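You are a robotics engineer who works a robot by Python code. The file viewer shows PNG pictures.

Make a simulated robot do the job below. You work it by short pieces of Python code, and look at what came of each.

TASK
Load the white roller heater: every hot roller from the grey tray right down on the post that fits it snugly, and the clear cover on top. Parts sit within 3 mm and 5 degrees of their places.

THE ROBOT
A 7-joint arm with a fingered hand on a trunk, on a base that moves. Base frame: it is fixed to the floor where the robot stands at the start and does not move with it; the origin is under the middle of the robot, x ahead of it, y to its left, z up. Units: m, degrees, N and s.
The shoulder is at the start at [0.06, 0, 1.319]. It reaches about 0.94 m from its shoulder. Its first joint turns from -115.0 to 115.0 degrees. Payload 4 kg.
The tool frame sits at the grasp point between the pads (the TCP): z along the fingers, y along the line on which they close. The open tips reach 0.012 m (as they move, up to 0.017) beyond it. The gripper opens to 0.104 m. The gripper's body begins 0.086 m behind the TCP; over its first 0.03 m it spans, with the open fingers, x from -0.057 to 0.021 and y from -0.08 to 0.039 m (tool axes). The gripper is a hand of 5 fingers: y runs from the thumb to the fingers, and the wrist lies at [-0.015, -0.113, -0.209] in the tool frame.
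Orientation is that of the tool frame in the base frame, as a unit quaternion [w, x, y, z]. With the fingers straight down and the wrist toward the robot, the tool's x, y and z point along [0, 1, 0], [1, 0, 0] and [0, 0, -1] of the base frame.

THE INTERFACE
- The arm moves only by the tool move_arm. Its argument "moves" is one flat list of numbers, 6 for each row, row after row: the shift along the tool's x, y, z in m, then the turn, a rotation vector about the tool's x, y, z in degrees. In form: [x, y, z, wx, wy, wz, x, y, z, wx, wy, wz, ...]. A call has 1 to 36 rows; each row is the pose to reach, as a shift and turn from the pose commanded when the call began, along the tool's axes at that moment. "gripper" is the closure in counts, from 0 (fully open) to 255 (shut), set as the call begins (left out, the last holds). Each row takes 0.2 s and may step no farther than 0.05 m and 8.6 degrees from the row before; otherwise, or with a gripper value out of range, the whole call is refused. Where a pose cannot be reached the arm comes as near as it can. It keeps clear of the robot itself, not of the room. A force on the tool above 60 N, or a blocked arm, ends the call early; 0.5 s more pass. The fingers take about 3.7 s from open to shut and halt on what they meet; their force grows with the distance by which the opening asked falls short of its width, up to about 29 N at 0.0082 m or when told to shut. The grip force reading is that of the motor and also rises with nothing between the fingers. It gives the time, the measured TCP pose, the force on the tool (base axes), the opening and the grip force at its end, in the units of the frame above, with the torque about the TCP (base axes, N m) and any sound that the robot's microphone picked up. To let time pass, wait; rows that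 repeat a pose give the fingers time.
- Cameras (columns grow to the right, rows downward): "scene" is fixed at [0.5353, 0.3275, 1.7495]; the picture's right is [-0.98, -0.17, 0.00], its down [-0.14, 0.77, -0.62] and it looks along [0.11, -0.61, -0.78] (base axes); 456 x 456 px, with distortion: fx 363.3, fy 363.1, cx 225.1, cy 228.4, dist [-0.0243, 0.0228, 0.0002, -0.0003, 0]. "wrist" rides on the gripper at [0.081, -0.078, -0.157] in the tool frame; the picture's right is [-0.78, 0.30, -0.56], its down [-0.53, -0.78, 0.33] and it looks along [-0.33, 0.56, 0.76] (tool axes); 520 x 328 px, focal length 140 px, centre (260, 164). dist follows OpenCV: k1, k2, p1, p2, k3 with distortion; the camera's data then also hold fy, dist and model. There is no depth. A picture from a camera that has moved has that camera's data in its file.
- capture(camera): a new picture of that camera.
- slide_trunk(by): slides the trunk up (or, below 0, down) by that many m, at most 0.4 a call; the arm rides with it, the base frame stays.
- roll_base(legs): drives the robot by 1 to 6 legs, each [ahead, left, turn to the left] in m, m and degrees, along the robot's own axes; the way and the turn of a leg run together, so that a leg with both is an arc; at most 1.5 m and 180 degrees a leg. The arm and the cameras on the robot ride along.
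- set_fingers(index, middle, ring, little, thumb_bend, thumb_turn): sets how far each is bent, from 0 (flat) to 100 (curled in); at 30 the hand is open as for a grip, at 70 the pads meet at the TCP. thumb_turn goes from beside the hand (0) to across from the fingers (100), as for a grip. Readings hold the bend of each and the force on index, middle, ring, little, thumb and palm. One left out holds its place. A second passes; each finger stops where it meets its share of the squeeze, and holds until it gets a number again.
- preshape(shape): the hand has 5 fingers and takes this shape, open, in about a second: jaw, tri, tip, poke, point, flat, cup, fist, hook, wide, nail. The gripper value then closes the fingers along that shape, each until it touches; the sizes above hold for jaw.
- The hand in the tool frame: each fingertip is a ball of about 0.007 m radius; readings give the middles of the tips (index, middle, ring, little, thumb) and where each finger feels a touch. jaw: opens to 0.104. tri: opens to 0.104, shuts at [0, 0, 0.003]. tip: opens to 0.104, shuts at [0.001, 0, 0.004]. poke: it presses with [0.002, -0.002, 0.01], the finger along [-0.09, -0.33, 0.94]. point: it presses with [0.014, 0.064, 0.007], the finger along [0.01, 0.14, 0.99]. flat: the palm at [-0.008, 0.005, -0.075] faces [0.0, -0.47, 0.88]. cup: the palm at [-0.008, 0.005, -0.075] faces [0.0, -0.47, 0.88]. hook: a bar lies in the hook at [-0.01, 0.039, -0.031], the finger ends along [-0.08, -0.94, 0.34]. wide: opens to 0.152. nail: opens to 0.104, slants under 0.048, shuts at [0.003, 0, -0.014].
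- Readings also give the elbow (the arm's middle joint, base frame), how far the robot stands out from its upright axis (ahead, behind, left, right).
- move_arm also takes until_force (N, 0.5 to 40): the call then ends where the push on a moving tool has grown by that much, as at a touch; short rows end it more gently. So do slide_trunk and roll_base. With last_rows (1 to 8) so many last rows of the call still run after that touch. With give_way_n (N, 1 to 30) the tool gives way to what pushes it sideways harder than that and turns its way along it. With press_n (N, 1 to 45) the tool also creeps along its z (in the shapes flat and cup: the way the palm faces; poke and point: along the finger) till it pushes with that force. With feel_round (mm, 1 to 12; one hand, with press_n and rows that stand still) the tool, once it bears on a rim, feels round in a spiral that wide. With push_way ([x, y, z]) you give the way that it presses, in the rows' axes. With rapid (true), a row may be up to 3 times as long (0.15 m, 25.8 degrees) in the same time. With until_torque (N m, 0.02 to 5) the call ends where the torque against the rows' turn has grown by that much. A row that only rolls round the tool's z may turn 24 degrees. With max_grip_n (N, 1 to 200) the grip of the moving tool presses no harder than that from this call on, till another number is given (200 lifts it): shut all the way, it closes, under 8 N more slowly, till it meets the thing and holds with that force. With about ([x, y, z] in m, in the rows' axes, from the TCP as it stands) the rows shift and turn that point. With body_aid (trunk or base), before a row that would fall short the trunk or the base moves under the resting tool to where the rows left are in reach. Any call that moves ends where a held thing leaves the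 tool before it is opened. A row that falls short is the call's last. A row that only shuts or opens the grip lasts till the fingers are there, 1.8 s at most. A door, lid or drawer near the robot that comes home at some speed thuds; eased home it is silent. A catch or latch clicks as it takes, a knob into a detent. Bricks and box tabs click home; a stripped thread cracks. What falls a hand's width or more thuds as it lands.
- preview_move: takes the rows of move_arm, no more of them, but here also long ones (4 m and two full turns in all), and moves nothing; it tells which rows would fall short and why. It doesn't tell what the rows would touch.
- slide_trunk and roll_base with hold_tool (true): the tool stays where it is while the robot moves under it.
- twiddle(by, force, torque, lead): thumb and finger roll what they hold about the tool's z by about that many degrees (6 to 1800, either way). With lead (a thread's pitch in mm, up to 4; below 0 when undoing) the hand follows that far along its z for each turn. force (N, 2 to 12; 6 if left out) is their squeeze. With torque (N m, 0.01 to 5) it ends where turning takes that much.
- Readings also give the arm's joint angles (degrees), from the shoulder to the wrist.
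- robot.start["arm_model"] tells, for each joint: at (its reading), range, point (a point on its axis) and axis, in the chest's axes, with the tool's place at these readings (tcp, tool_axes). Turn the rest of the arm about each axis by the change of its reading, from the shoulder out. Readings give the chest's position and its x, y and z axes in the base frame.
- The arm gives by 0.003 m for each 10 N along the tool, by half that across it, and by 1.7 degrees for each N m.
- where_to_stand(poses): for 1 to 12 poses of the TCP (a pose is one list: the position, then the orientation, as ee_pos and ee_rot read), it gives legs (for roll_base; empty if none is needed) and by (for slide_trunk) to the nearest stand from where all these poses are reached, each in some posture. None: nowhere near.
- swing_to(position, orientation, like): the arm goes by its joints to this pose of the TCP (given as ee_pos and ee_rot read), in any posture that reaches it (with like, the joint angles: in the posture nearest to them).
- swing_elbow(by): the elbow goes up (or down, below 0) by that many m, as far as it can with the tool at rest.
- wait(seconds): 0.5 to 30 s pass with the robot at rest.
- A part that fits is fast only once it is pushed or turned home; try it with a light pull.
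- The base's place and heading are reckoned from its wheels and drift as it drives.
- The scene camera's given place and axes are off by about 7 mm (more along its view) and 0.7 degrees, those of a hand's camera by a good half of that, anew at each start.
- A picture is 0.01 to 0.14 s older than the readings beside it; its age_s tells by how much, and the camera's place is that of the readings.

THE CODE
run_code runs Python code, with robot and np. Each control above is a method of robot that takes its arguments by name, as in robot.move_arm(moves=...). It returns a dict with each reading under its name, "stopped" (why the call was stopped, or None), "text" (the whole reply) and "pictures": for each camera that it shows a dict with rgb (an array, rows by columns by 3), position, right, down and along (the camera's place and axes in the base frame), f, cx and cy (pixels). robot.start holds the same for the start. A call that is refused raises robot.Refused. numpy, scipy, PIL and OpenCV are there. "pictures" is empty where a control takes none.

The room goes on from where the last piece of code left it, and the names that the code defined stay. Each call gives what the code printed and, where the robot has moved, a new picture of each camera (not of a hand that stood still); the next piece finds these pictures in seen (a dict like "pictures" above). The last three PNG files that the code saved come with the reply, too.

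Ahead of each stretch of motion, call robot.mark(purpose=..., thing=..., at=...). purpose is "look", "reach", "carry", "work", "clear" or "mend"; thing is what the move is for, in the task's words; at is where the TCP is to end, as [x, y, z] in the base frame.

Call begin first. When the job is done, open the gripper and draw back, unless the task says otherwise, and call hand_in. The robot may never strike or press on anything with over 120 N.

Request:
begin()

```text
The code runs in /workdir/runs/start0.
time_s: 0.0
ee_pos: [0.2326, -0.3777, 1.1276]
ee_rot: [0.0, 0.707, 0.707, 0.0]
contact_force: [-0.5, -0.4, 0.5]
wrist_torque: [0.0, 0.05, 0.02]
grip_width: 0.1036
finger_force: 0.2
shape: jaw
bend: [30.0, 30.0, 30.0, 30.0, 30.0, 97.0]
finger forces: [0.0, 0.1, 0.1, 0.0, 0.1, 0.0]
fingertips: [[0.0062, 0.0577, 0.0035], [-0.0113, 0.0593, 0.0043], [-0.028, 0.0586, 0.0008], [-0.0428, 0.0569, -0.0188], [-0.0004, -0.0594, 0.002]]
joint angles: [110.2, 37.2, 35.6, 110.8, 28.7, 35.0, -104.9]
elbow: [-0.0118, -0.1975, 1.5996]
trunk travel left (down, up): [-0.899, 0.091]
robot x, y, heading: [0.0021, 0.0035, 0.2]
stands out: [0.308, 0.276, 0.276, 0.448]
chest position: [0.0003, -0.0005, 1.3199]
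chest axes: [[1.0, 0.0, 0.0], [0.0, 1.0, 0.0008], [0.0, -0.0008, 1.0]]
at 0 s; pictures: scene, wrist
```

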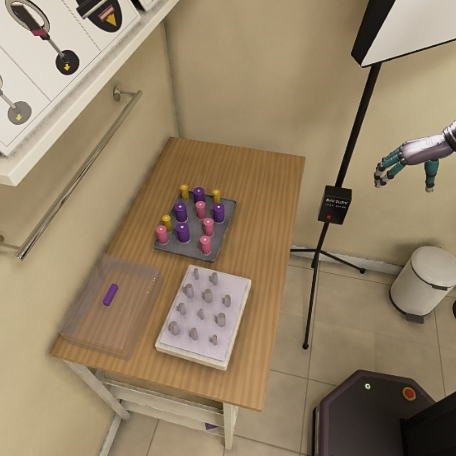

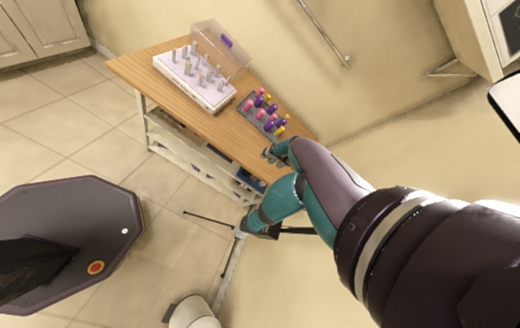

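```python
import cv2, json
from PIL import Image
st=robot.start
for k,v in st.items():
    if k not in('pictures','text'): print(k,v)
for c,p in st['pictures'].items():
    print(c,{k:(v if k!='rgb' else v.shape) for k,v in p.items()})
def crop(img,x0,y0,x1,y1,s,name,grid=0):
    im=cv2.resize(np.ascontiguousarray(img[y0:y1,x0:x1]),None,fx=s,fy=s,interpolation=cv2.INTER_CUBIC)
    im=np.clip(im,0,255).astype(np.uint8)
    Image.fromarray(im).save(name)
S=st['pictures']['scene']
crop(S['rgb'],140,170,260,275,9,'a.png')
crop(S['rgb'],145,255,265,380,8,'b.png')
crop(S['rgb'],45,240,175,370,8,'c.png')
```

```text
stopped None
time_s 0.0
ee_pos [0.2326, -0.3777, 1.1276]
ee_rot [0.0, 0.707, 0.707, 0.0]
contact_force [-0.5, -0.4, 0.5]
wrist_torque [0.0, 0.05, 0.02]
grip_width 0.1036
finger_force 0.2
shape jaw
bend [30.0, 30.0, 30.0, 30.0, 30.0, 97.0]
finger forces [0.0, 0.1, 0.1, 0.0, 0.1, 0.0]
fingertips [[0.0062, 0.0577, 0.0035], [-0.0113, 0.0593, 0.0043], [-0.028, 0.0586, 0.0008], [-0.0428, 0.0569, -0.0188], [-0.0004, -0.0594, 0.002]]
joint angles [110.2, 37.2, 35.6, 110.8, 28.7, 35.0, -104.9]
elbow [-0.0118, -0.1975, 1.5996]
trunk travel left (down, up) [-0.899, 0.091]
robot x, y, heading [0.0021, 0.0035, 0.2]
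stands out [0.308, 0.276, 0.276, 0.448]
chest position [0.0003, -0.0005, 1.3199]
chest axes [[1.0, 0.0, 0.0], [0.0, 1.0, 0.0008], [0.0, -0.0008, 1.0]]
arm_model {'at': [110.19, 37.16, 35.58, 110.83, 28.67, 35.02, -104.88], 'range': [[-112.0, 112.0], [-18.0, 155.0], [-147.0, 147.0], [2.0, 152.0], [-164.0, 164.0], [-115.0, 115.0], [-172.0, 172.0]], 'point': [[0.06, 0.001, -0.0999], [0.06, 0.0011, 0.0001], [0.0381, -0.0584, 0.0838], [-0.0129, -0.1971, 0.2792], [0.0291, -0.2593, 0.1961], [0.1185, -0.3915, 0.0195], [0.1606, -0.3915, -0.0364]], 'axis': [[0.0, -0.0008, -1.0], [0.9386, -0.3451, 0.0003], [-0.2085, -0.5662, 0.7974], [0.9234, 0.1549, 0.3513], [0.3755, -0.5553, -0.742], [0.7717, -0.2562, 0.5822], [0.6021, -0.0008, -0.7984]], 'slides': [False, False, False, False, False, False, False], 'tcp': [0.232, -0.3767, -0.1897], 'tool_axes': [[-0.0001, 1.0, -0.0011], [1.0, 0.0001, 0.0003], [0.0003, -0.0011, -1.0]]}
scene {'position': array([0.5353, 0.3275, 1.7495]), 'right': array([-0.9847, -0.1744,  0.    ]), 'down': array([-0.1366,  0.7716, -0.6212]), 'along': array([ 0.1083, -0.6117, -0.7836]), 'f': 363.3, 'cx': 225.1, 'cy': 228.4, 'fy': 363.1, 'dist': array([-0.0243,  0.0228,  0.0002, -0.0003,  0.    ]), 'model': 'radial', 'age_s': 0.097, 'rgb': (456, 456, 3)}
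wrist {'position': array([ 0.1534, -0.2976,  1.2846]), 'right': array([ 0.2958, -0.7771,  0.5555]), 'down': array([-0.7762, -0.5345, -0.3345]), 'along': array([ 0.5569, -0.3322, -0.7612]), 'f': 140.2, 'cx': 260.0, 'cy': 164.0, 'age_s': 0.034, 'rgb': (328, 520, 3)}
at 0 s; pictures: a.png, b.png, c.png
```

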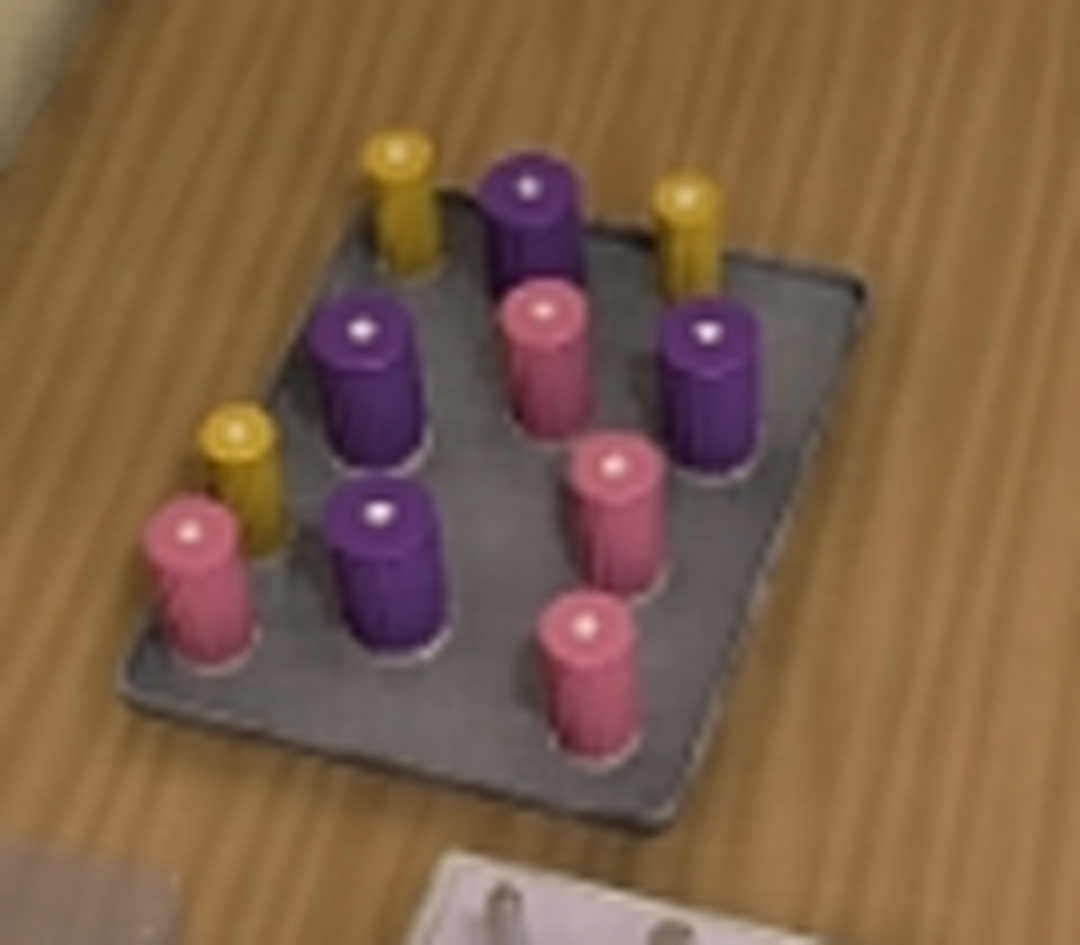

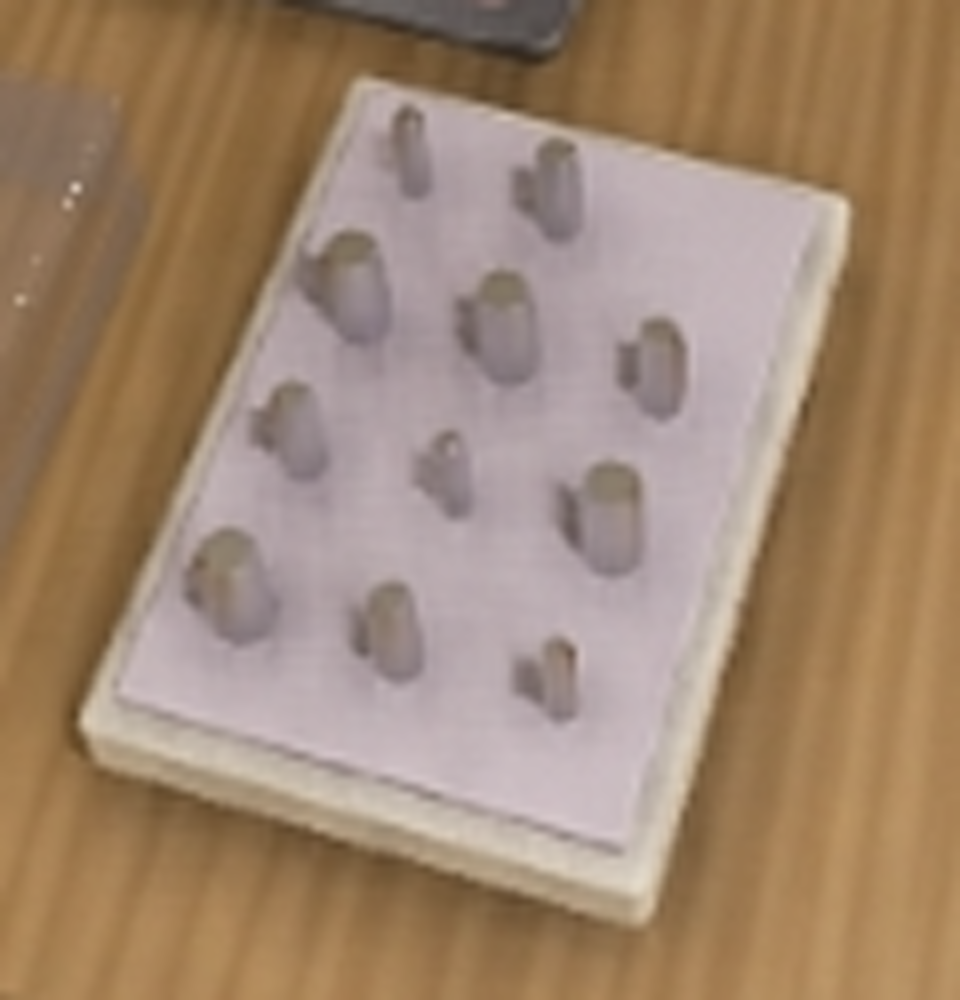

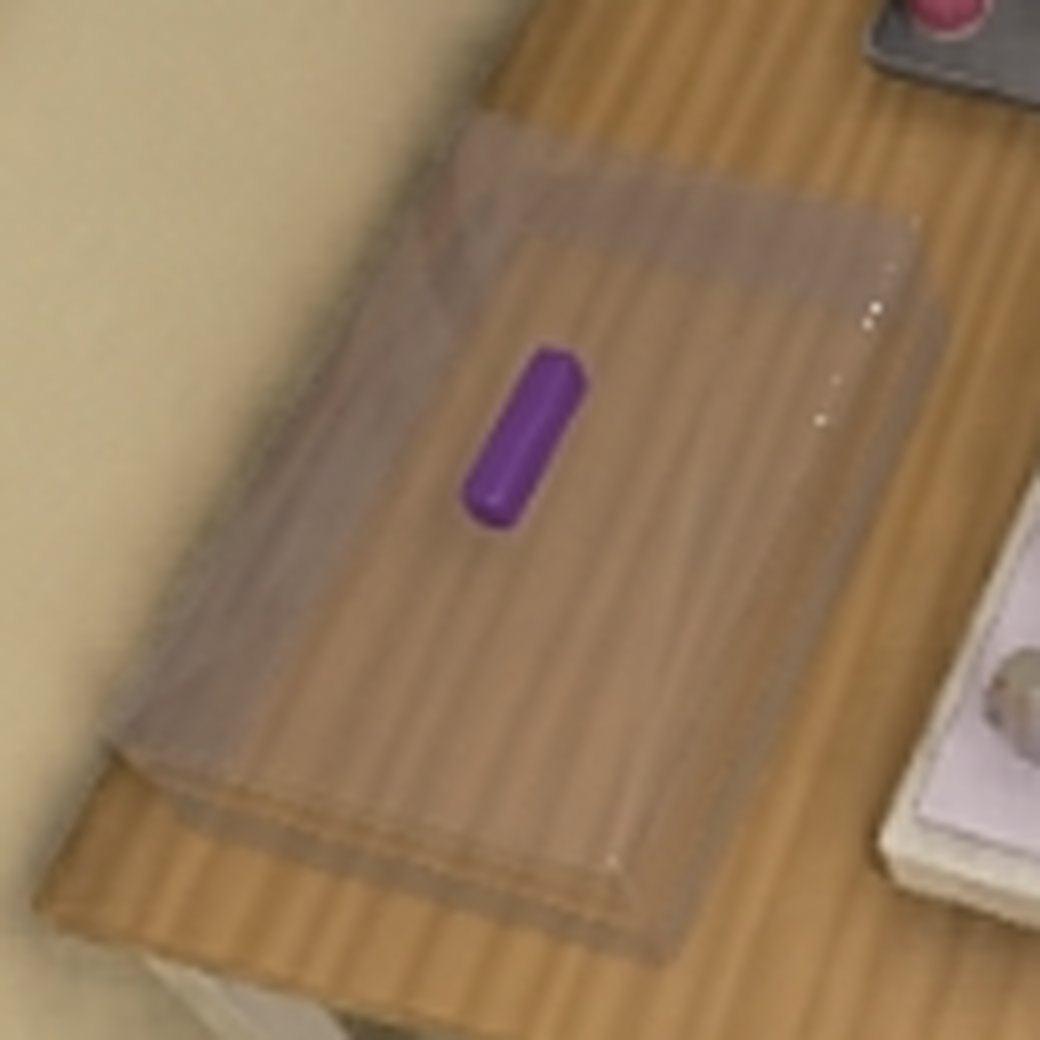

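```python
def cap(cam,n=8):
    ims=[];p=None
    for i in range(n):
        r=robot.capture(camera=cam); p=r['pictures'][cam]; ims.append(p['rgb'].astype(np.float32))
    p=dict(p); p['std']=np.std(ims,0).mean(); p['rgb']=np.mean(ims,0); p['r']={k:v for k,v in r.items() if k!='pictures'}
    return p
import time
t=time.time()
S0=cap('scene',16); W0=cap('wrist',16)
print(time.time()-t,S0['std'],W0['std'],S0['r'])
crop(W0['rgb'],140,10,300,150,7,'a.png')
crop(S0['rgb'],0,0,456,456,2.4,'b.png')
crop(W0['rgb'],0,0,520,328,2.4,'c.png')
```

```text
10.671251058578491 0.7295499 6.5275984 {'stopped': None, 'text': 'taken', 'taken': ''}
at 0 s; pictures: a.png, b.png, c.png
```

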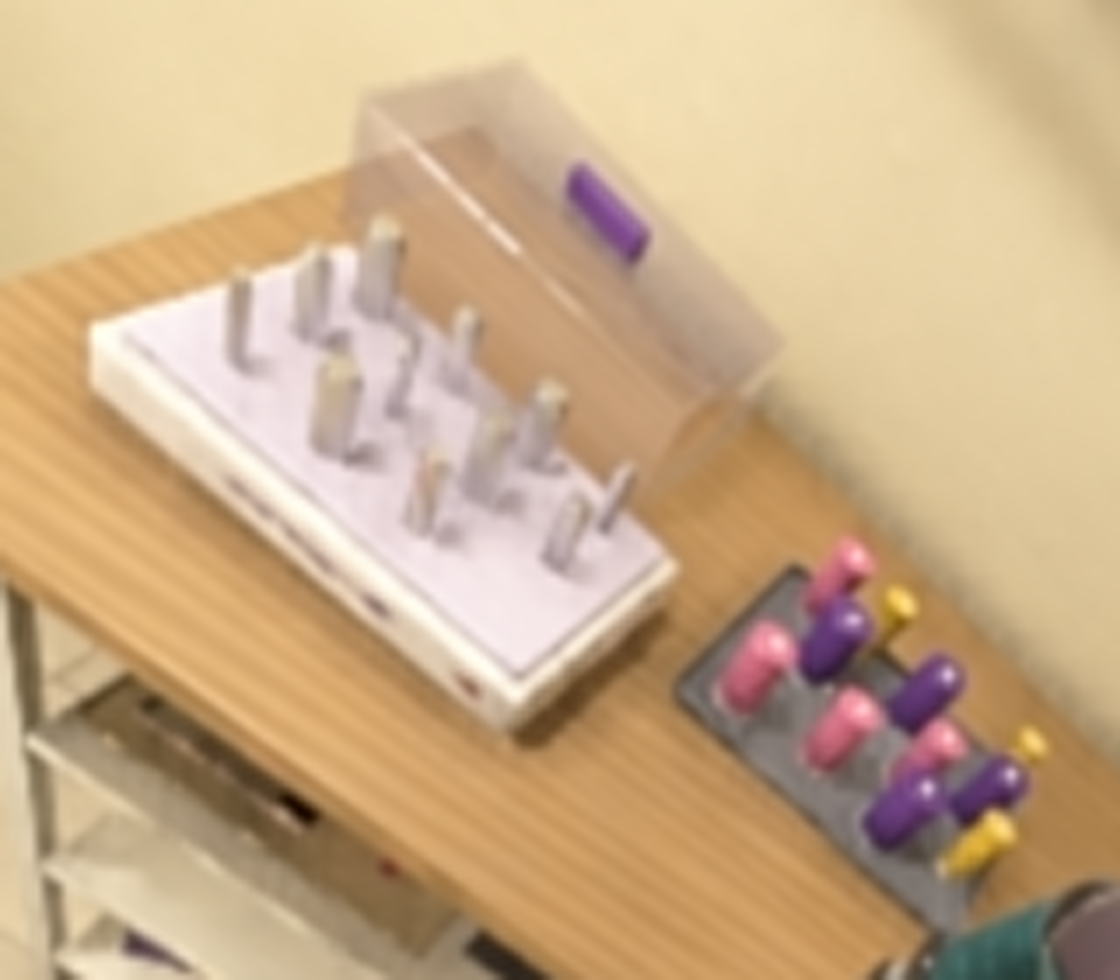

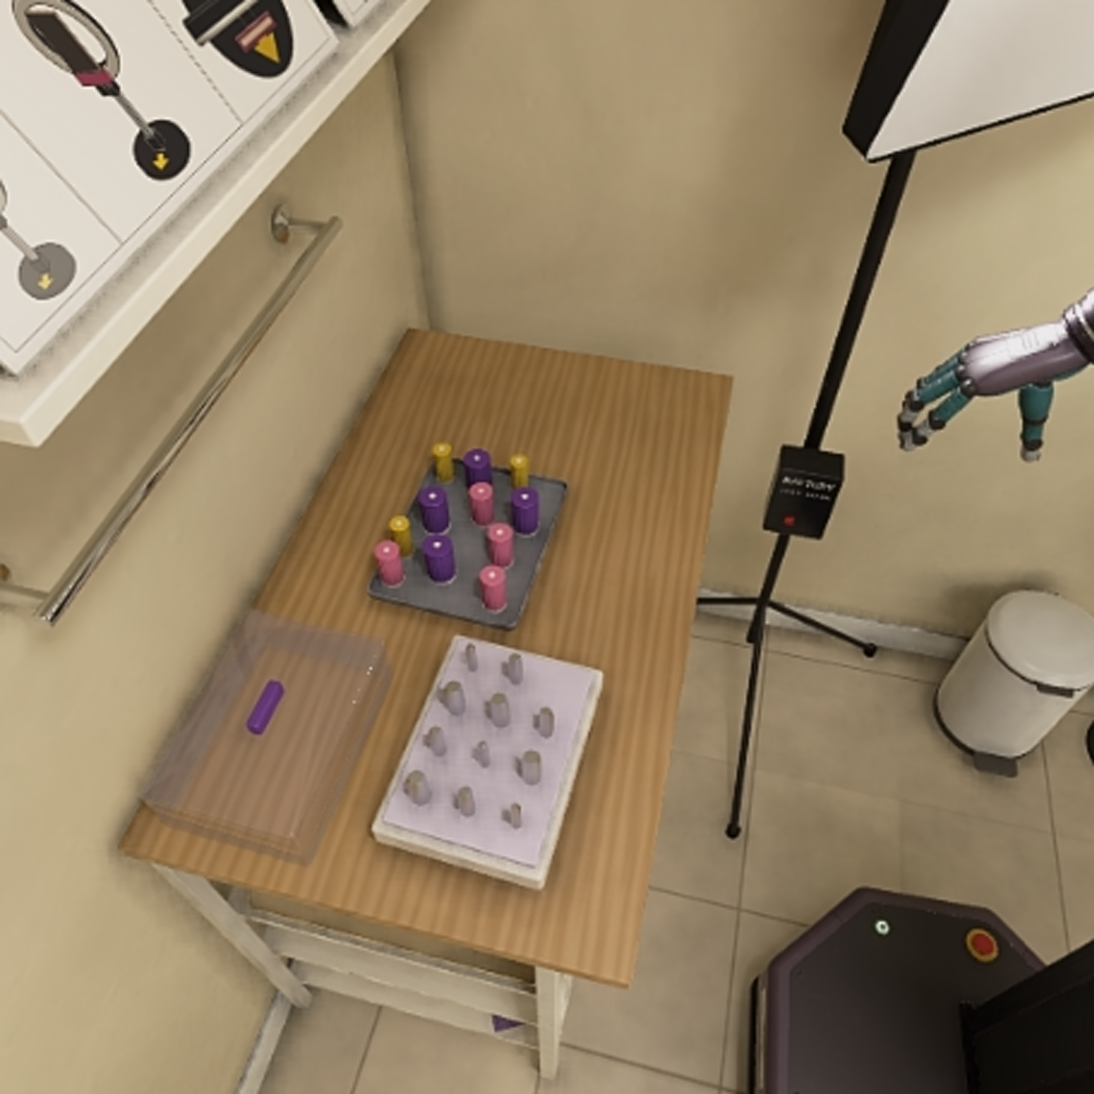

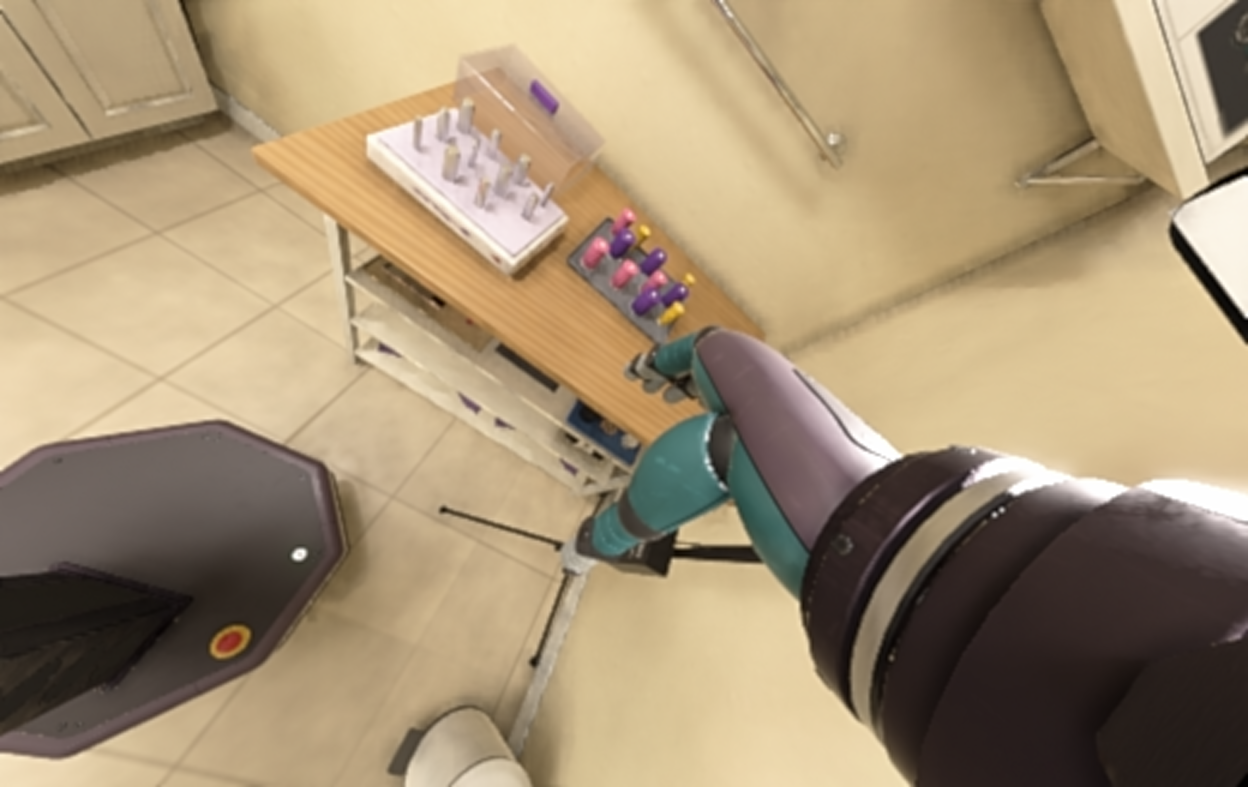

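```python
from scipy.spatial.transform import Rotation as Rot
from scipy.optimize import least_squares
np.set_printoptions(precision=4,suppress=True,linewidth=160)
def camR(p):
    M=np.array([p['right'],p['down'],p['along']]).T
    U,_,V=np.linalg.svd(M); return U@V
def K(p): return np.array([[p['f'],0,p['cx']],[0,p.get('fy',p['f']),p['cy']],[0,0,1.]])
def ray(p,uv):
    xy=cv2.undistortPoints(np.array(uv,float).reshape(-1,1,2),K(p),np.array(p.get('dist',np.zeros(5)),float)).reshape(2)
    d=camR(p)@np.r_[xy,1]; return np.array(p['position']),d/np.linalg.norm(d)
def proj(p,X):
    X=np.atleast_2d(X); c=(X-p['position'])@camR(p)
    x=c[:,0]/c[:,2];y=c[:,1]/c[:,2]
    k1,k2,p1,p2,k3=p.get('dist',np.zeros(5)); r2=x*x+y*y; g=1+k1*r2+k2*r2*r2+k3*r2**3
    xd=x*g+2*p1*x*y+p2*(r2+2*x*x); yd=y*g+p1*(r2+2*y*y)+2*p2*x*y
    return np.c_[p['f']*xd+p['cx'],p.get('fy',p['f'])*yd+p['cy']]
def onz(p,uv,z):
    o,d=ray(p,uv); return o+d*(z-o[2])/d[2]
def tri(obs):
    A=np.zeros((3,3));b=np.zeros(3);rs=[]
    for p,uv in obs:
        o,d=ray(p,uv);M=np.eye(3)-np.outer(d,d);A+=M;b+=M@o;rs.append((M,o))
    X=np.linalg.solve(A,b); return X,[round(1e3*np.linalg.norm(M@(X-o)),1) for M,o in rs]
sa=lambda x,y:(140+x/9,170+y/9); sb=lambda x,y:(145+x/8,255+y/8); sc=lambda x,y:(45+x/8,240+y/8); wa=lambda x,y:(140+x/7,10+y/7)
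rol={'Y1':((397,152),(1035,742)),'V1':((528,187),(1012,772)),'Y2':((686,197),(1000,826)),
'V2':((361,328),(946,670)),'P1':((543,310),(948,738)),'V3':((708,331),(928,792)),
'Y3':((236,432),(902,602)),'P2':((613,465),(860,707)),'V4':((378,512),(850,617)),'P3':((189,531),(857,555)),'P4':((585,626),(775,641))}
for k,(a,b) in rol.items(): print(k,*tri([(S0,sa(*a)),(W0,wa(*b))]))
post={'a':((408,115),(630,468)),'b':((558,152),(577,502)),'c':((351,247),(551,390)),'d':((505,287),(497,420)),'e':((659,332),(435,457)),
'f':((292,394),(468,314)),'g':((450,440),(408,340)),'h':((610,480),(342,364)),'i':((229,547),(385,225)),'j':((392,595),(316,252)),'k':((558,645),(240,275))}
for k,(a,b) in post.items(): print(k,*tri([(S0,sb(*a)),(W0,wa(*b))]))
for a,b in [((358,72),(680,566)),((853,198),(515,706)),((650,897),(88,325))]: print('corner',*tri([(S0,sb(*a)),(W0,wa(*b))]))
print('handle',*tri([(S0,sc(522,435)),(W0,wa(608,213))]))
print('table',*tri([(S0,(628/2.4,985/2.4)),(W0,(252/2.4,149/2.4))]))
print('table',*tri([(S0,(408/2.4,329/2.4)),(W0,(765/2.4,332/2.4))]))
print('cover',*tri([(S0,sc(105,738)),(W0,wa(520,58))]))
print('cover',*tri([(S0,sc(618,872)),(W0,wa(362,98))]))
print('cover',*tri([(S0,sc(475,108)),(W0,wa(786,343))]))
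print('rail',*tri([(S0,(338/2.4,220/2.4)),(W0,(838/2.4,165/2.4))]))
print('softbox',*tri([(S0,(868/2.4,160/2.4)),(W0,(1175/2.4,215/2.4))]))
print('box',*tri([(S0,(803/2.4,495/2.4)),(W0,(640/2.4,550/2.4))]))
```

```text
Y1 [ 0.83   -0.526   0.8664] [np.float64(7.7), np.float64(7.7)]
V1 [ 0.7761 -0.514   0.8687] [np.float64(7.4), np.float64(7.4)]
Y2 [ 0.7164 -0.5185  0.8691] [np.float64(7.2), np.float64(7.2)]
V2 [ 0.8211 -0.4351  0.8667] [np.float64(7.2), np.float64(7.2)]
P1 [ 0.7582 -0.4566  0.8662] [np.float64(7.9), np.float64(7.9)]
V3 [ 0.6972 -0.4581  0.8651] [np.float64(8.0), np.float64(8.0)]
Y3 [ 0.854  -0.3824  0.8633] [np.float64(7.6), np.float64(7.6)]
P2 [ 0.7185 -0.3889  0.8662] [np.float64(7.9), np.float64(7.9)]
V4 [ 0.795  -0.3548  0.8634] [np.float64(6.9), np.float64(6.9)]
P3 [ 0.858  -0.3361  0.8639] [np.float64(8.0), np.float64(8.0)]
P4 [ 0.7143 -0.3191  0.865 ] [np.float64(8.2), np.float64(8.2)]
a [ 0.7133 -0.195   0.8913] [np.float64(9.1), np.float64(9.1)]
b [ 0.6587 -0.1884  0.891 ] [np.float64(8.0), np.float64(8.0)]
c [ 0.7201 -0.1392  0.892 ] [np.float64(8.0), np.float64(8.0)]
d [ 0.6664 -0.1335  0.8922] [np.float64(8.4), np.float64(8.4)]
e [ 0.6138 -0.1274  0.8895] [np.float64(8.6), np.float64(8.6)]
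f [ 0.7268 -0.0838  0.8894] [np.float64(7.7), np.float64(7.7)]
g [ 0.6735 -0.0776  0.8891] [np.float64(8.5), np.float64(8.5)]
h [ 0.6205 -0.0719  0.892 ] [np.float64(9.1), np.float64(9.1)]
i [ 0.7334 -0.0284  0.892 ] [np.float64(8.4), np.float64(8.4)]
j [ 0.68   -0.0228  0.8892] [np.float64(8.2), np.float64(8.2)]
k [ 0.6269 -0.0163  0.8894] [np.float64(9.1), np.float64(9.1)]
corner [ 0.7468 -0.2431  0.8366] [np.float64(9.2), np.float64(9.2)]
corner [ 0.5585 -0.2217  0.8349] [np.float64(9.0), np.float64(9.0)]
corner [0.5913 0.0349 0.8332] [np.float64(11.9), np.float64(11.9)]
handle [ 0.921  -0.0798  0.8869] [np.float64(7.6), np.float64(7.6)]
table [0.4916 0.1095 0.7884] [np.float64(11.3), np.float64(11.3)]
table [ 0.976  -0.8524  0.811 ] [np.float64(8.2), np.float64(8.2)]
cover [1.0207 0.0369 0.8708] [np.float64(9.2), np.float64(9.2)]
cover [0.8457 0.0494 0.871 ] [np.float64(9.2), np.float64(9.2)]
cover [ 0.9919 -0.2095  0.8745] [np.float64(7.1), np.float64(7.1)]
rail [ 0.9466 -0.5855  1.1707] [np.float64(1.6), np.float64(1.6)]
softbox [ 0.3728 -0.4999  1.3374] [np.float64(3.8), np.float64(3.8)]
box [ 0.2844 -0.6878  0.7021] [np.float64(12.4), np.float64(12.4)]
at 0 s; pictures: none, as the robot has not moved
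```

```python
q=lambda x,y:(x/2.4,y/2.4)
print('tripod feet',onz(S0,q(733,832),0.01),onz(W0,q(443,510),0.01),onz(S0,q(869,650),0.01))
print('table',[onz(S0,q(*a),0.795) for a in [(628,985),(733,377),(408,329),(120,848)]])
print('table leg',onz(S0,q(548,1075),0),onz(W0,q(357,362),0),onz(W0,q(582,493),0))
print('rail ends',onz(S0,q(48,620),1.17),onz(S0,q(338,220),1.17))
for z in (1.3,1.35,1.4,1.45): print('shelf',z,onz(S0,q(35,445),z),onz(S0,q(430,0),z),onz(W0,q(1180,195),z),onz(W0,q(1115,0),z))
for z in (1.3,1.35,1.4): print('softbox',z,[onz(S0,q(*a),z) for a in [(868,160),(843,130),(1093,95)]])
qd=[0,0.7071,0.7071,0]
P=[[0.83,-0.526,0.85],[0.858,-0.336,0.85],[0.697,-0.458,0.85],[0.92,-0.08,0.88],[0.92,-0.08,1.05],[0.62,-0.016,0.89],[0.62,-0.016,0.98],[0.83,-0.526,0.98]]
r=robot.where_to_stand(poses=[p+qd for p in P]); print(r['text'])
```

```text
tripod feet [ 0.2624 -0.3747  0.01  ] [ 0.2936 -0.405   0.01  ] [-0.034  -0.8652  0.01  ]
table [array([0.4829, 0.1179, 0.795 ]), array([ 0.4156, -0.8304,  0.795 ]), array([ 0.9803, -0.8593,  0.795 ]), array([1.0497, 0.0786, 0.795 ])]
table leg [0.5599 0.1102 0.    ] [0.5869 0.0696 0.    ] [ 0.5552 -0.841   0.    ]
rail ends [0.9903 0.016  1.17  ] [ 0.9463 -0.5837  1.17  ]
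shelf 1.3 [ 0.9775 -0.0538  1.3   ] [ 0.9038 -0.9141  1.3   ] [ 0.2188 -0.3542  1.3   ] [ 0.2197 -0.327   1.3   ]
shelf 1.35 [ 0.9284 -0.0114  1.35  ] [ 0.8628 -0.776   1.35  ] [ 0.4311 -0.5378  1.35  ] [ 0.4349 -0.4224  1.35  ]
shelf 1.4 [0.8792 0.031  1.4   ] [ 0.8218 -0.6379  1.4   ] [ 0.6434 -0.7215  1.4   ] [ 0.65   -0.5178  1.4   ]
shelf 1.45 [0.83   0.0734 1.45  ] [ 0.7808 -0.4998  1.45  ] [ 0.8558 -0.9052  1.45  ] [ 0.8652 -0.6133  1.45  ]
softbox 1.3 [array([ 0.3547, -0.5832,  1.3   ]), array([ 0.3775, -0.644 ,  1.3   ]), array([ 0.0953, -0.7777,  1.3   ])]
softbox 1.35 [array([ 0.3748, -0.4819,  1.35  ]), array([ 0.395 , -0.5359,  1.35  ]), array([ 0.1442, -0.6548,  1.35  ])]
softbox 1.4 [array([ 0.3949, -0.3806,  1.4   ]), array([ 0.4126, -0.4279,  1.4   ]), array([ 0.1932, -0.5319,  1.4   ])]
legs: [[0.225, -0.075, 0.0]]
by: -0.1
at 0 s; pictures: scene, wrist
```

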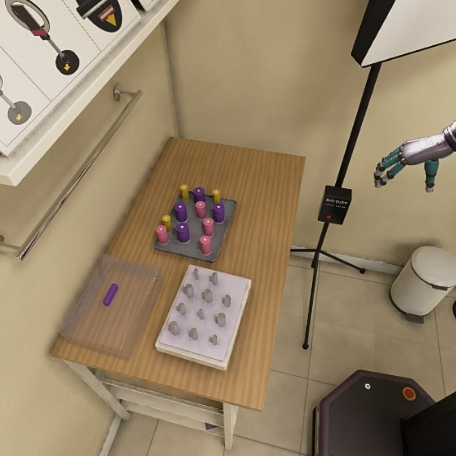

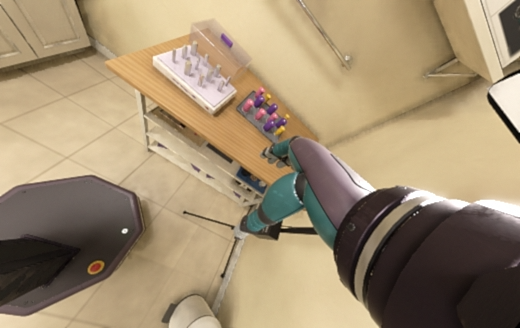

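```python
last=dict(st); LOG=[]
def Rq(q): return Rot.from_quat([q[1],q[2],q[3],q[0]])
R0=Rot.from_matrix(np.array([[0,1,0],[1,0,0],[0,0,-1.]]).T)
def Ryaw(a): return Rot.from_euler('z',a,degrees=True)*R0
def show(r,full=False):
    ks=['stopped','time_s','ee_pos','contact_force','wrist_torque','grip_width','finger_force','finger forces']
    print({k:r.get(k) for k in ks}, 'rot',(Rq(r['ee_rot'])*R0.inv()).as_euler('zyx',degrees=True).round(2))
    if full: print(r['text'])
def do(name,full=False,**kw):
    global last
    r=getattr(robot,name)(**kw); last=r; LOG.append((name,kw,{k:v for k,v in r.items() if k!='pictures'})); show(r,full); return r
def cur(): return np.array(last['ee_pos']),Rq(last['ee_rot'])
def rows_from(poses,base=None):
    p0,r0=base or cur(); out=[]
    for p,r in poses: out+=list(r0.inv().apply(np.array(p)-p0))+list((r0.inv()*r).as_rotvec(degrees=True))
    return [float(x) for x in out]
def line(p1,r1=None,step=0.04,astep=7,nmin=2,base=None):
    p0,r0=base or cur(); r1=r0 if r1 is None else r1; p1=np.array(p1,float)
    rv=(r1*r0.inv()).as_rotvec(); L=np.linalg.norm(p1-p0)
    n=max(nmin,int(np.ceil(1.5*max(L/step,np.degrees(np.linalg.norm(rv))/astep))))
    t=np.arange(1,n+1)/n; s=3*t*t-2*t**3
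    return [(p0+(p1-p0)*a,Rot.from_rotvec(rv*a)*r0) for a in s]
rows=rows_from(line([0.42,-0.08,1.128],Ryaw(0),step=0.045))
print(robot.preview_move(moves=rows)['text'])
robot.mark(purpose='reach',thing='hot rollers on the grey tray',at=[0.62,-0.14,1.008])
r=do('preshape',shape='tri',full=True)
r=do('move_arm',moves=rows,gripper=125,full=True)
```

```text
every row is in reach
fingertips at the last pose, as now bent (base frame): [[0.477, -0.074, 1.126], [0.478, -0.091, 1.125], [0.478, -0.108, 1.129], [0.476, -0.123, 1.148], [0.36, -0.08, 1.127]]
{'stopped': None, 'time_s': 0.9, 'ee_pos': [0.2323, -0.3777, 1.1271], 'contact_force': [0.2, 0.0, -0.9], 'wrist_torque': [-0.01, 0.01, 0.0], 'grip_width': 0.1023, 'finger_force': 0.1, 'finger forces': [0.0, 0.0, 0.1, 0.0, 0.0, 0.0]} rot [0.   0.   0.16]
time_s: 0.9
ee_pos: [0.2323, -0.3777, 1.1271]
ee_rot: [-0.001, 0.707, 0.707, 0.001]
contact_force: [0.2, 0.0, -0.9]
wrist_torque: [-0.01, 0.01, 0.0]
grip_width: 0.1023
finger_force: 0.1
shape: tri
bend: [31.0, 30.0, 92.0, 92.0, 30.0, 97.0]
finger forces: [0.0, 0.0, 0.1, 0.0, 0.0, 0.0]
fingertips: [[0.0077, 0.0581, 0.0028], [-0.0094, 0.0591, 0.0035], [-0.0246, -0.0087, -0.0498], [-0.037, -0.0086, -0.0554], [-0.0004, -0.0594, 0.002]]
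joint angles: [110.2, 37.2, 35.6, 110.8, 28.7, 35.0, -104.9]
elbow: [-0.0116, -0.1964, 1.596]
trunk travel left (down, up): [-0.899, 0.091]
robot x, y, heading: [0.0021, 0.0035, 0.2]
stands out: [0.308, 0.276, 0.276, 0.448]
chest position: [0.0002, -0.0005, 1.3199]
chest axes: [[1.0, 0.0, 0.0], [0.0, 1.0, 0.0008], [0.0, -0.0008, 1.0]]
{'stopped': None, 'time_s': 4.5, 'ee_pos': [0.4197, -0.0808, 1.1295], 'contact_force': [0.2, -0.4, 0.7], 'wrist_torque': [0.0, -0.01, 0.02], 'grip_width': 0.0525, 'finger_force': 0.0, 'finger forces': [0.0, 0.1, 0.0, 0.0, 0.0, 0.1]} rot [ 0.  0. -0.]
time_s: 4.5
ee_pos: [0.4197, -0.0808, 1.1295]
ee_rot: [0.0, 0.707, 0.707, 0.0]
contact_force: [0.2, -0.4, 0.7]
wrist_torque: [0.0, -0.01, 0.02]
grip_width: 0.0525
finger_force: 0.0
shape: tri
bend: [49.0, 50.0, 95.0, 96.0, 50.0, 100.0]
finger forces: [0.0, 0.1, 0.0, 0.0, 0.0, 0.1]
fingertips: [[0.0076, 0.034, 0.004], [-0.0092, 0.0337, 0.0045], [-0.0256, -0.007, -0.0554], [-0.0363, -0.0077, -0.062], [0.0, -0.0353, 0.003]]
joint angles: [83.8, 44.6, 72.7, 135.8, 66.5, -26.0, -103.6]
elbow: [0.0867, -0.2447, 1.5717]
joints allow a turn about the tool's z of: [360.0, -220.0]
trunk travel left (down, up): [-0.899, 0.091]
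robot x, y, heading: [0.0021, 0.0035, 0.2]
stands out: [0.486, 0.276, 0.276, 0.328]
chest position: [0.0006, -0.001, 1.3175]
chest axes: [[1.0, 0.0, -0.0007], [0.0, 1.0, 0.0003], [0.0007, -0.0003, 1.0]]
at 4 s; pictures: scene, wrist
```

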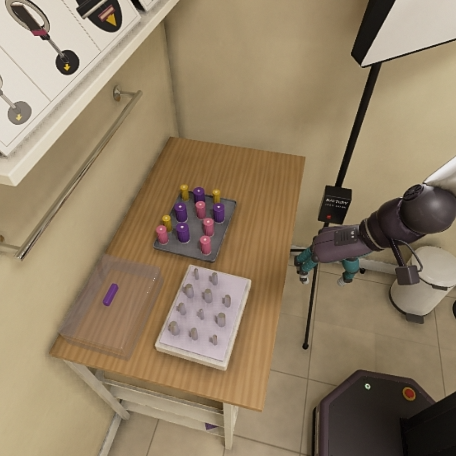

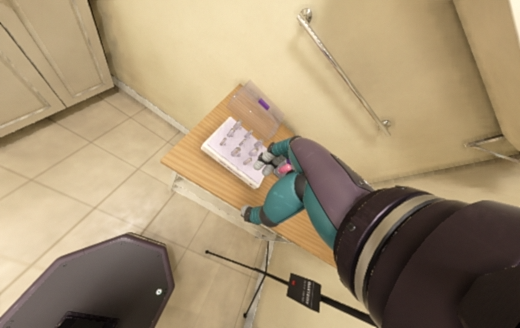

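```python
VIEWS=[]
def snap(tag,ns=4,nw=8):
    w=cap('wrist',nw); s=cap('scene',ns)
    v=dict(tag=tag,w=w,s=s,r={k:x for k,x in last.items() if k!='pictures'}); VIEWS.append(v); return v
VIEWS.append(dict(tag='start',w=W0,s=S0,r={k:x for k,x in st.items() if k!='pictures'}))
v1=snap('front')
def plane(p,a,b):
    o,d1=ray(p,a);_,d2=ray(p,b);n=np.cross(d1,d2);return o,n/np.linalg.norm(n)
def online(pA,a,pB,b0,b1):
    o,n=plane(pB,b0,b1); o2,d=ray(pA,a); return o2+d*((o-o2)@n)/(d@n)
print('side edge',online(S0,q(868,158),W0,q(1180,207),q(1248,170)),online(S0,q(945,0),W0,q(1180,207),q(1248,170)))
print('bottom edge',online(S0,q(868,160),W0,q(1175,222),q(1248,315)),online(S0,q(1093,95),W0,q(1175,222),q(1248,315)))
print('pole',online(S0,q(902,160),v1['w'],(325,301),(350,313)),online(S0,q(815,440),v1['w'],(325,301),(350,313)))
print('foot',onz(v1['w'],(207,251),0.01))
print('shelf corner',tri([(W0,q(1180,195)),(v1['w'],(514,149))]),tri([(W0,q(1020,182)),(v1['w'],(465,144))]))
print('rail',tri([(W0,q(838,165)),(v1['w'],(389,135))]),tri([(S0,q(48,620)),(v1['w'],(298,17))]))
crop(v1['w']['rgb'],0,0,520,328,2.4,'c.png')
crop(v1['s']['rgb'],280,170,456,310,6,'a.png')
```

```text
side edge [ 0.3735 -0.4912  1.3472] [ 0.3628 -0.4404  1.4961]
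bottom edge [ 0.3686 -0.5132  1.3345] [ 0.1299 -0.6908  1.3353]
pole [ 0.2957 -0.694   1.2488] [ 0.3084 -0.6039  0.8872]
foot [ 0.2996 -0.4035  0.01  ]
shelf corner (array([ 1.1373, -1.1451,  1.496 ]), [np.float64(19.7), np.float64(19.7)]) (array([ 1.0279, -0.8693,  1.348 ]), [np.float64(1.2), np.float64(1.2)])
rail (array([ 0.9683, -0.5944,  1.1695]), [np.float64(0.6), np.float64(0.6)]) (array([0.9962, 0.0097, 1.1644]), [np.float64(2.9), np.float64(2.9)])
at 4 s; pictures: c.png, a.png
```

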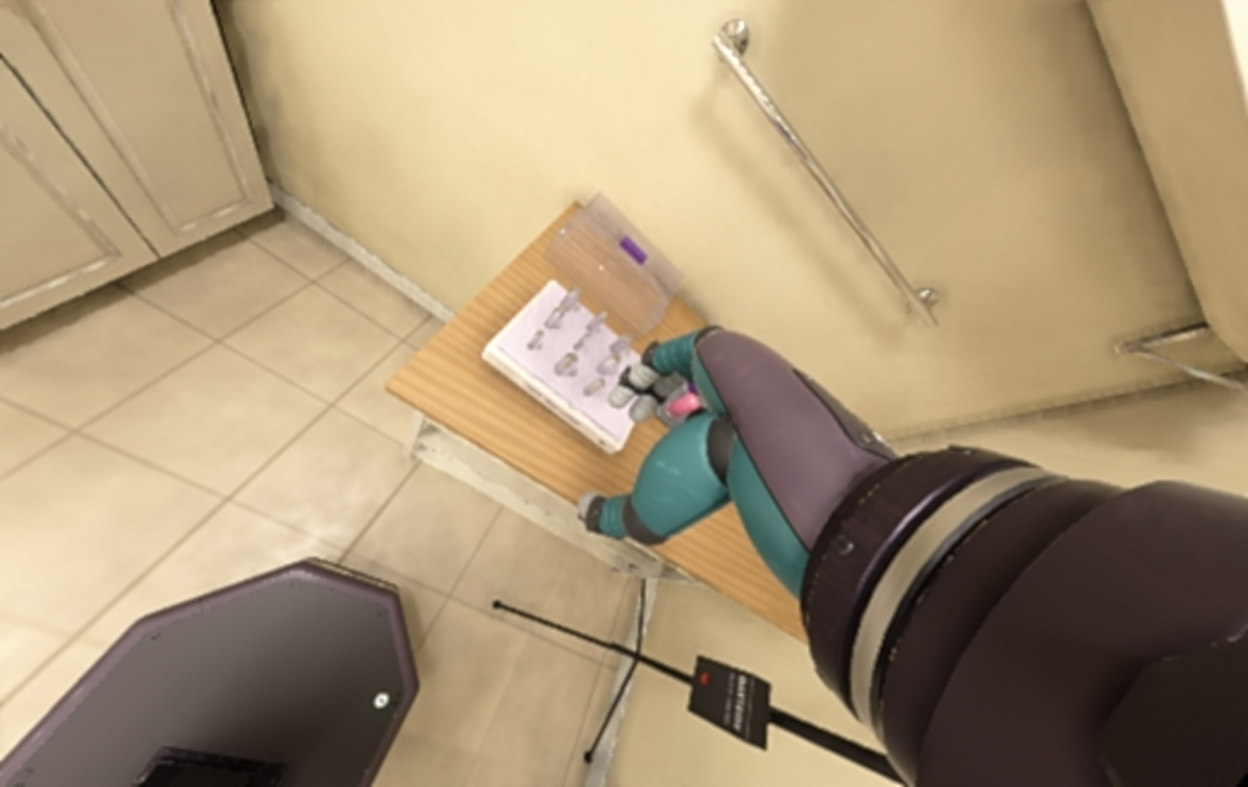

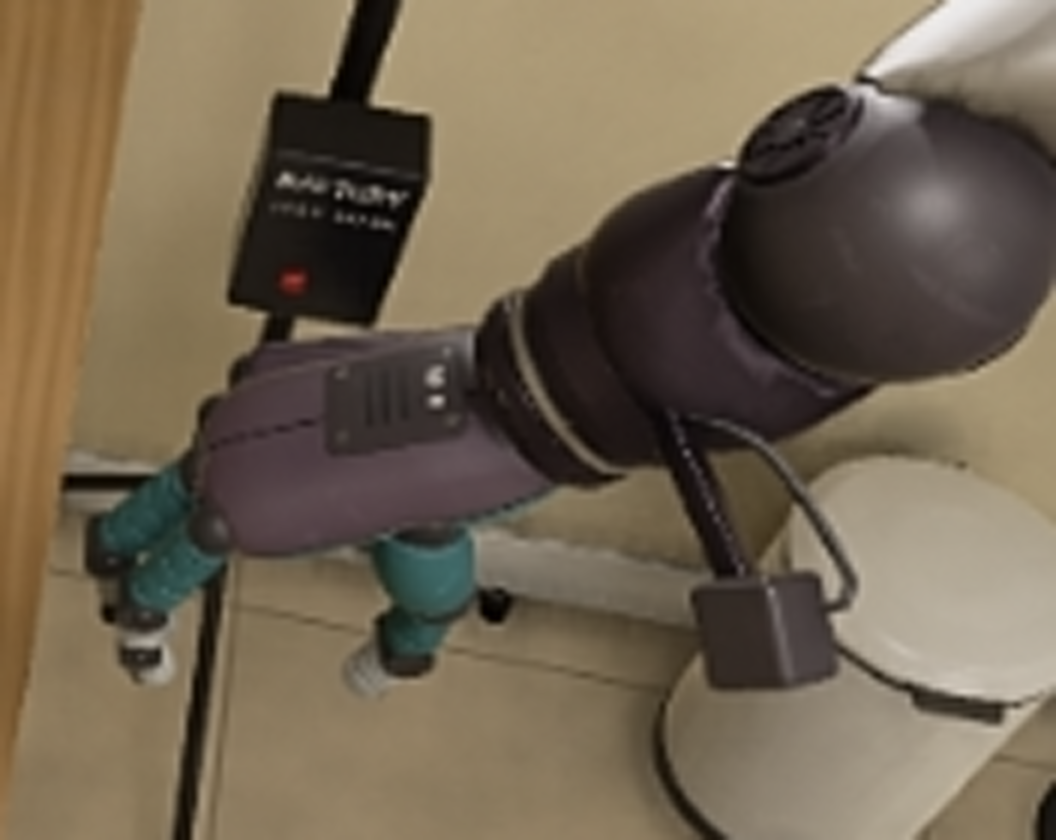

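```python
robot.mark(purpose='reach',thing='hot rollers on the grey tray',at=[0.62,-0.13,0.98])
r=do('slide_trunk',by=-0.15)
v2=snap('low')
r=do('roll_base',legs=[[0.2,-0.05,0]],full=True)
v3=snap('heater')
crop(v2['w']['rgb'],160,50,340,200,6,'a.png')
crop(v3['w']['rgb'],130,60,330,240,6,'b.png')
```

```text
{'stopped': None, 'time_s': 6.9, 'ee_pos': [0.4196, -0.0804, 0.9794], 'contact_force': [-0.1, 0.1, 0.4], 'wrist_torque': [0.01, 0.0, 0.04], 'grip_width': 0.0525, 'finger_force': 0.0, 'finger forces': [0.0, 0.0, 0.0, 0.0, 0.0, 0.0]} rot [ 0.  0. -0.]
{'stopped': None, 'time_s': 8.8, 'ee_pos': [0.6195, -0.1308, 0.9786], 'contact_force': [-0.1, 0.2, 0.3], 'wrist_torque': [0.0, 0.0, -0.01], 'grip_width': 0.0525, 'finger_force': 0.1, 'finger forces': [0.0, 0.0, 0.0, 0.0, 0.0, 0.0]} rot [-0.08 -0.    0.16]
time_s: 8.8
ee_pos: [0.6195, -0.1308, 0.9786]
ee_rot: [-0.001, 0.708, 0.707, 0.001]
contact_force: [-0.1, 0.2, 0.3]
wrist_torque: [0.0, 0.0, -0.01]
grip_width: 0.0525
finger_force: 0.1
shape: tri
bend: [49.0, 50.0, 95.0, 96.0, 50.0, 100.0]
finger forces: [0.0, 0.0, 0.0, 0.0, 0.0, 0.0]
fingertips: [[0.0076, 0.034, 0.004], [-0.0092, 0.0337, 0.0045], [-0.0256, -0.007, -0.0554], [-0.0363, -0.0077, -0.062], [0.0, -0.0353, 0.003]]
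joint angles: [83.7, 44.6, 72.6, 135.8, 66.4, -25.9, -103.4]
elbow: [0.2888, -0.2914, 1.4192]
trunk travel left (down, up): [-0.749, 0.241]
robot x, y, heading: [0.1985, -0.0486, 0.0]
stands out: [0.486, 0.276, 0.276, 0.328]
chest position: [0.2018, -0.0489, 1.1695]
chest axes: [[1.0, -0.002, -0.0009], [0.002, 1.0, 0.0004], [0.0009, -0.0004, 1.0]]
at 9 s; pictures: scene, wrist, a.png, b.png
```

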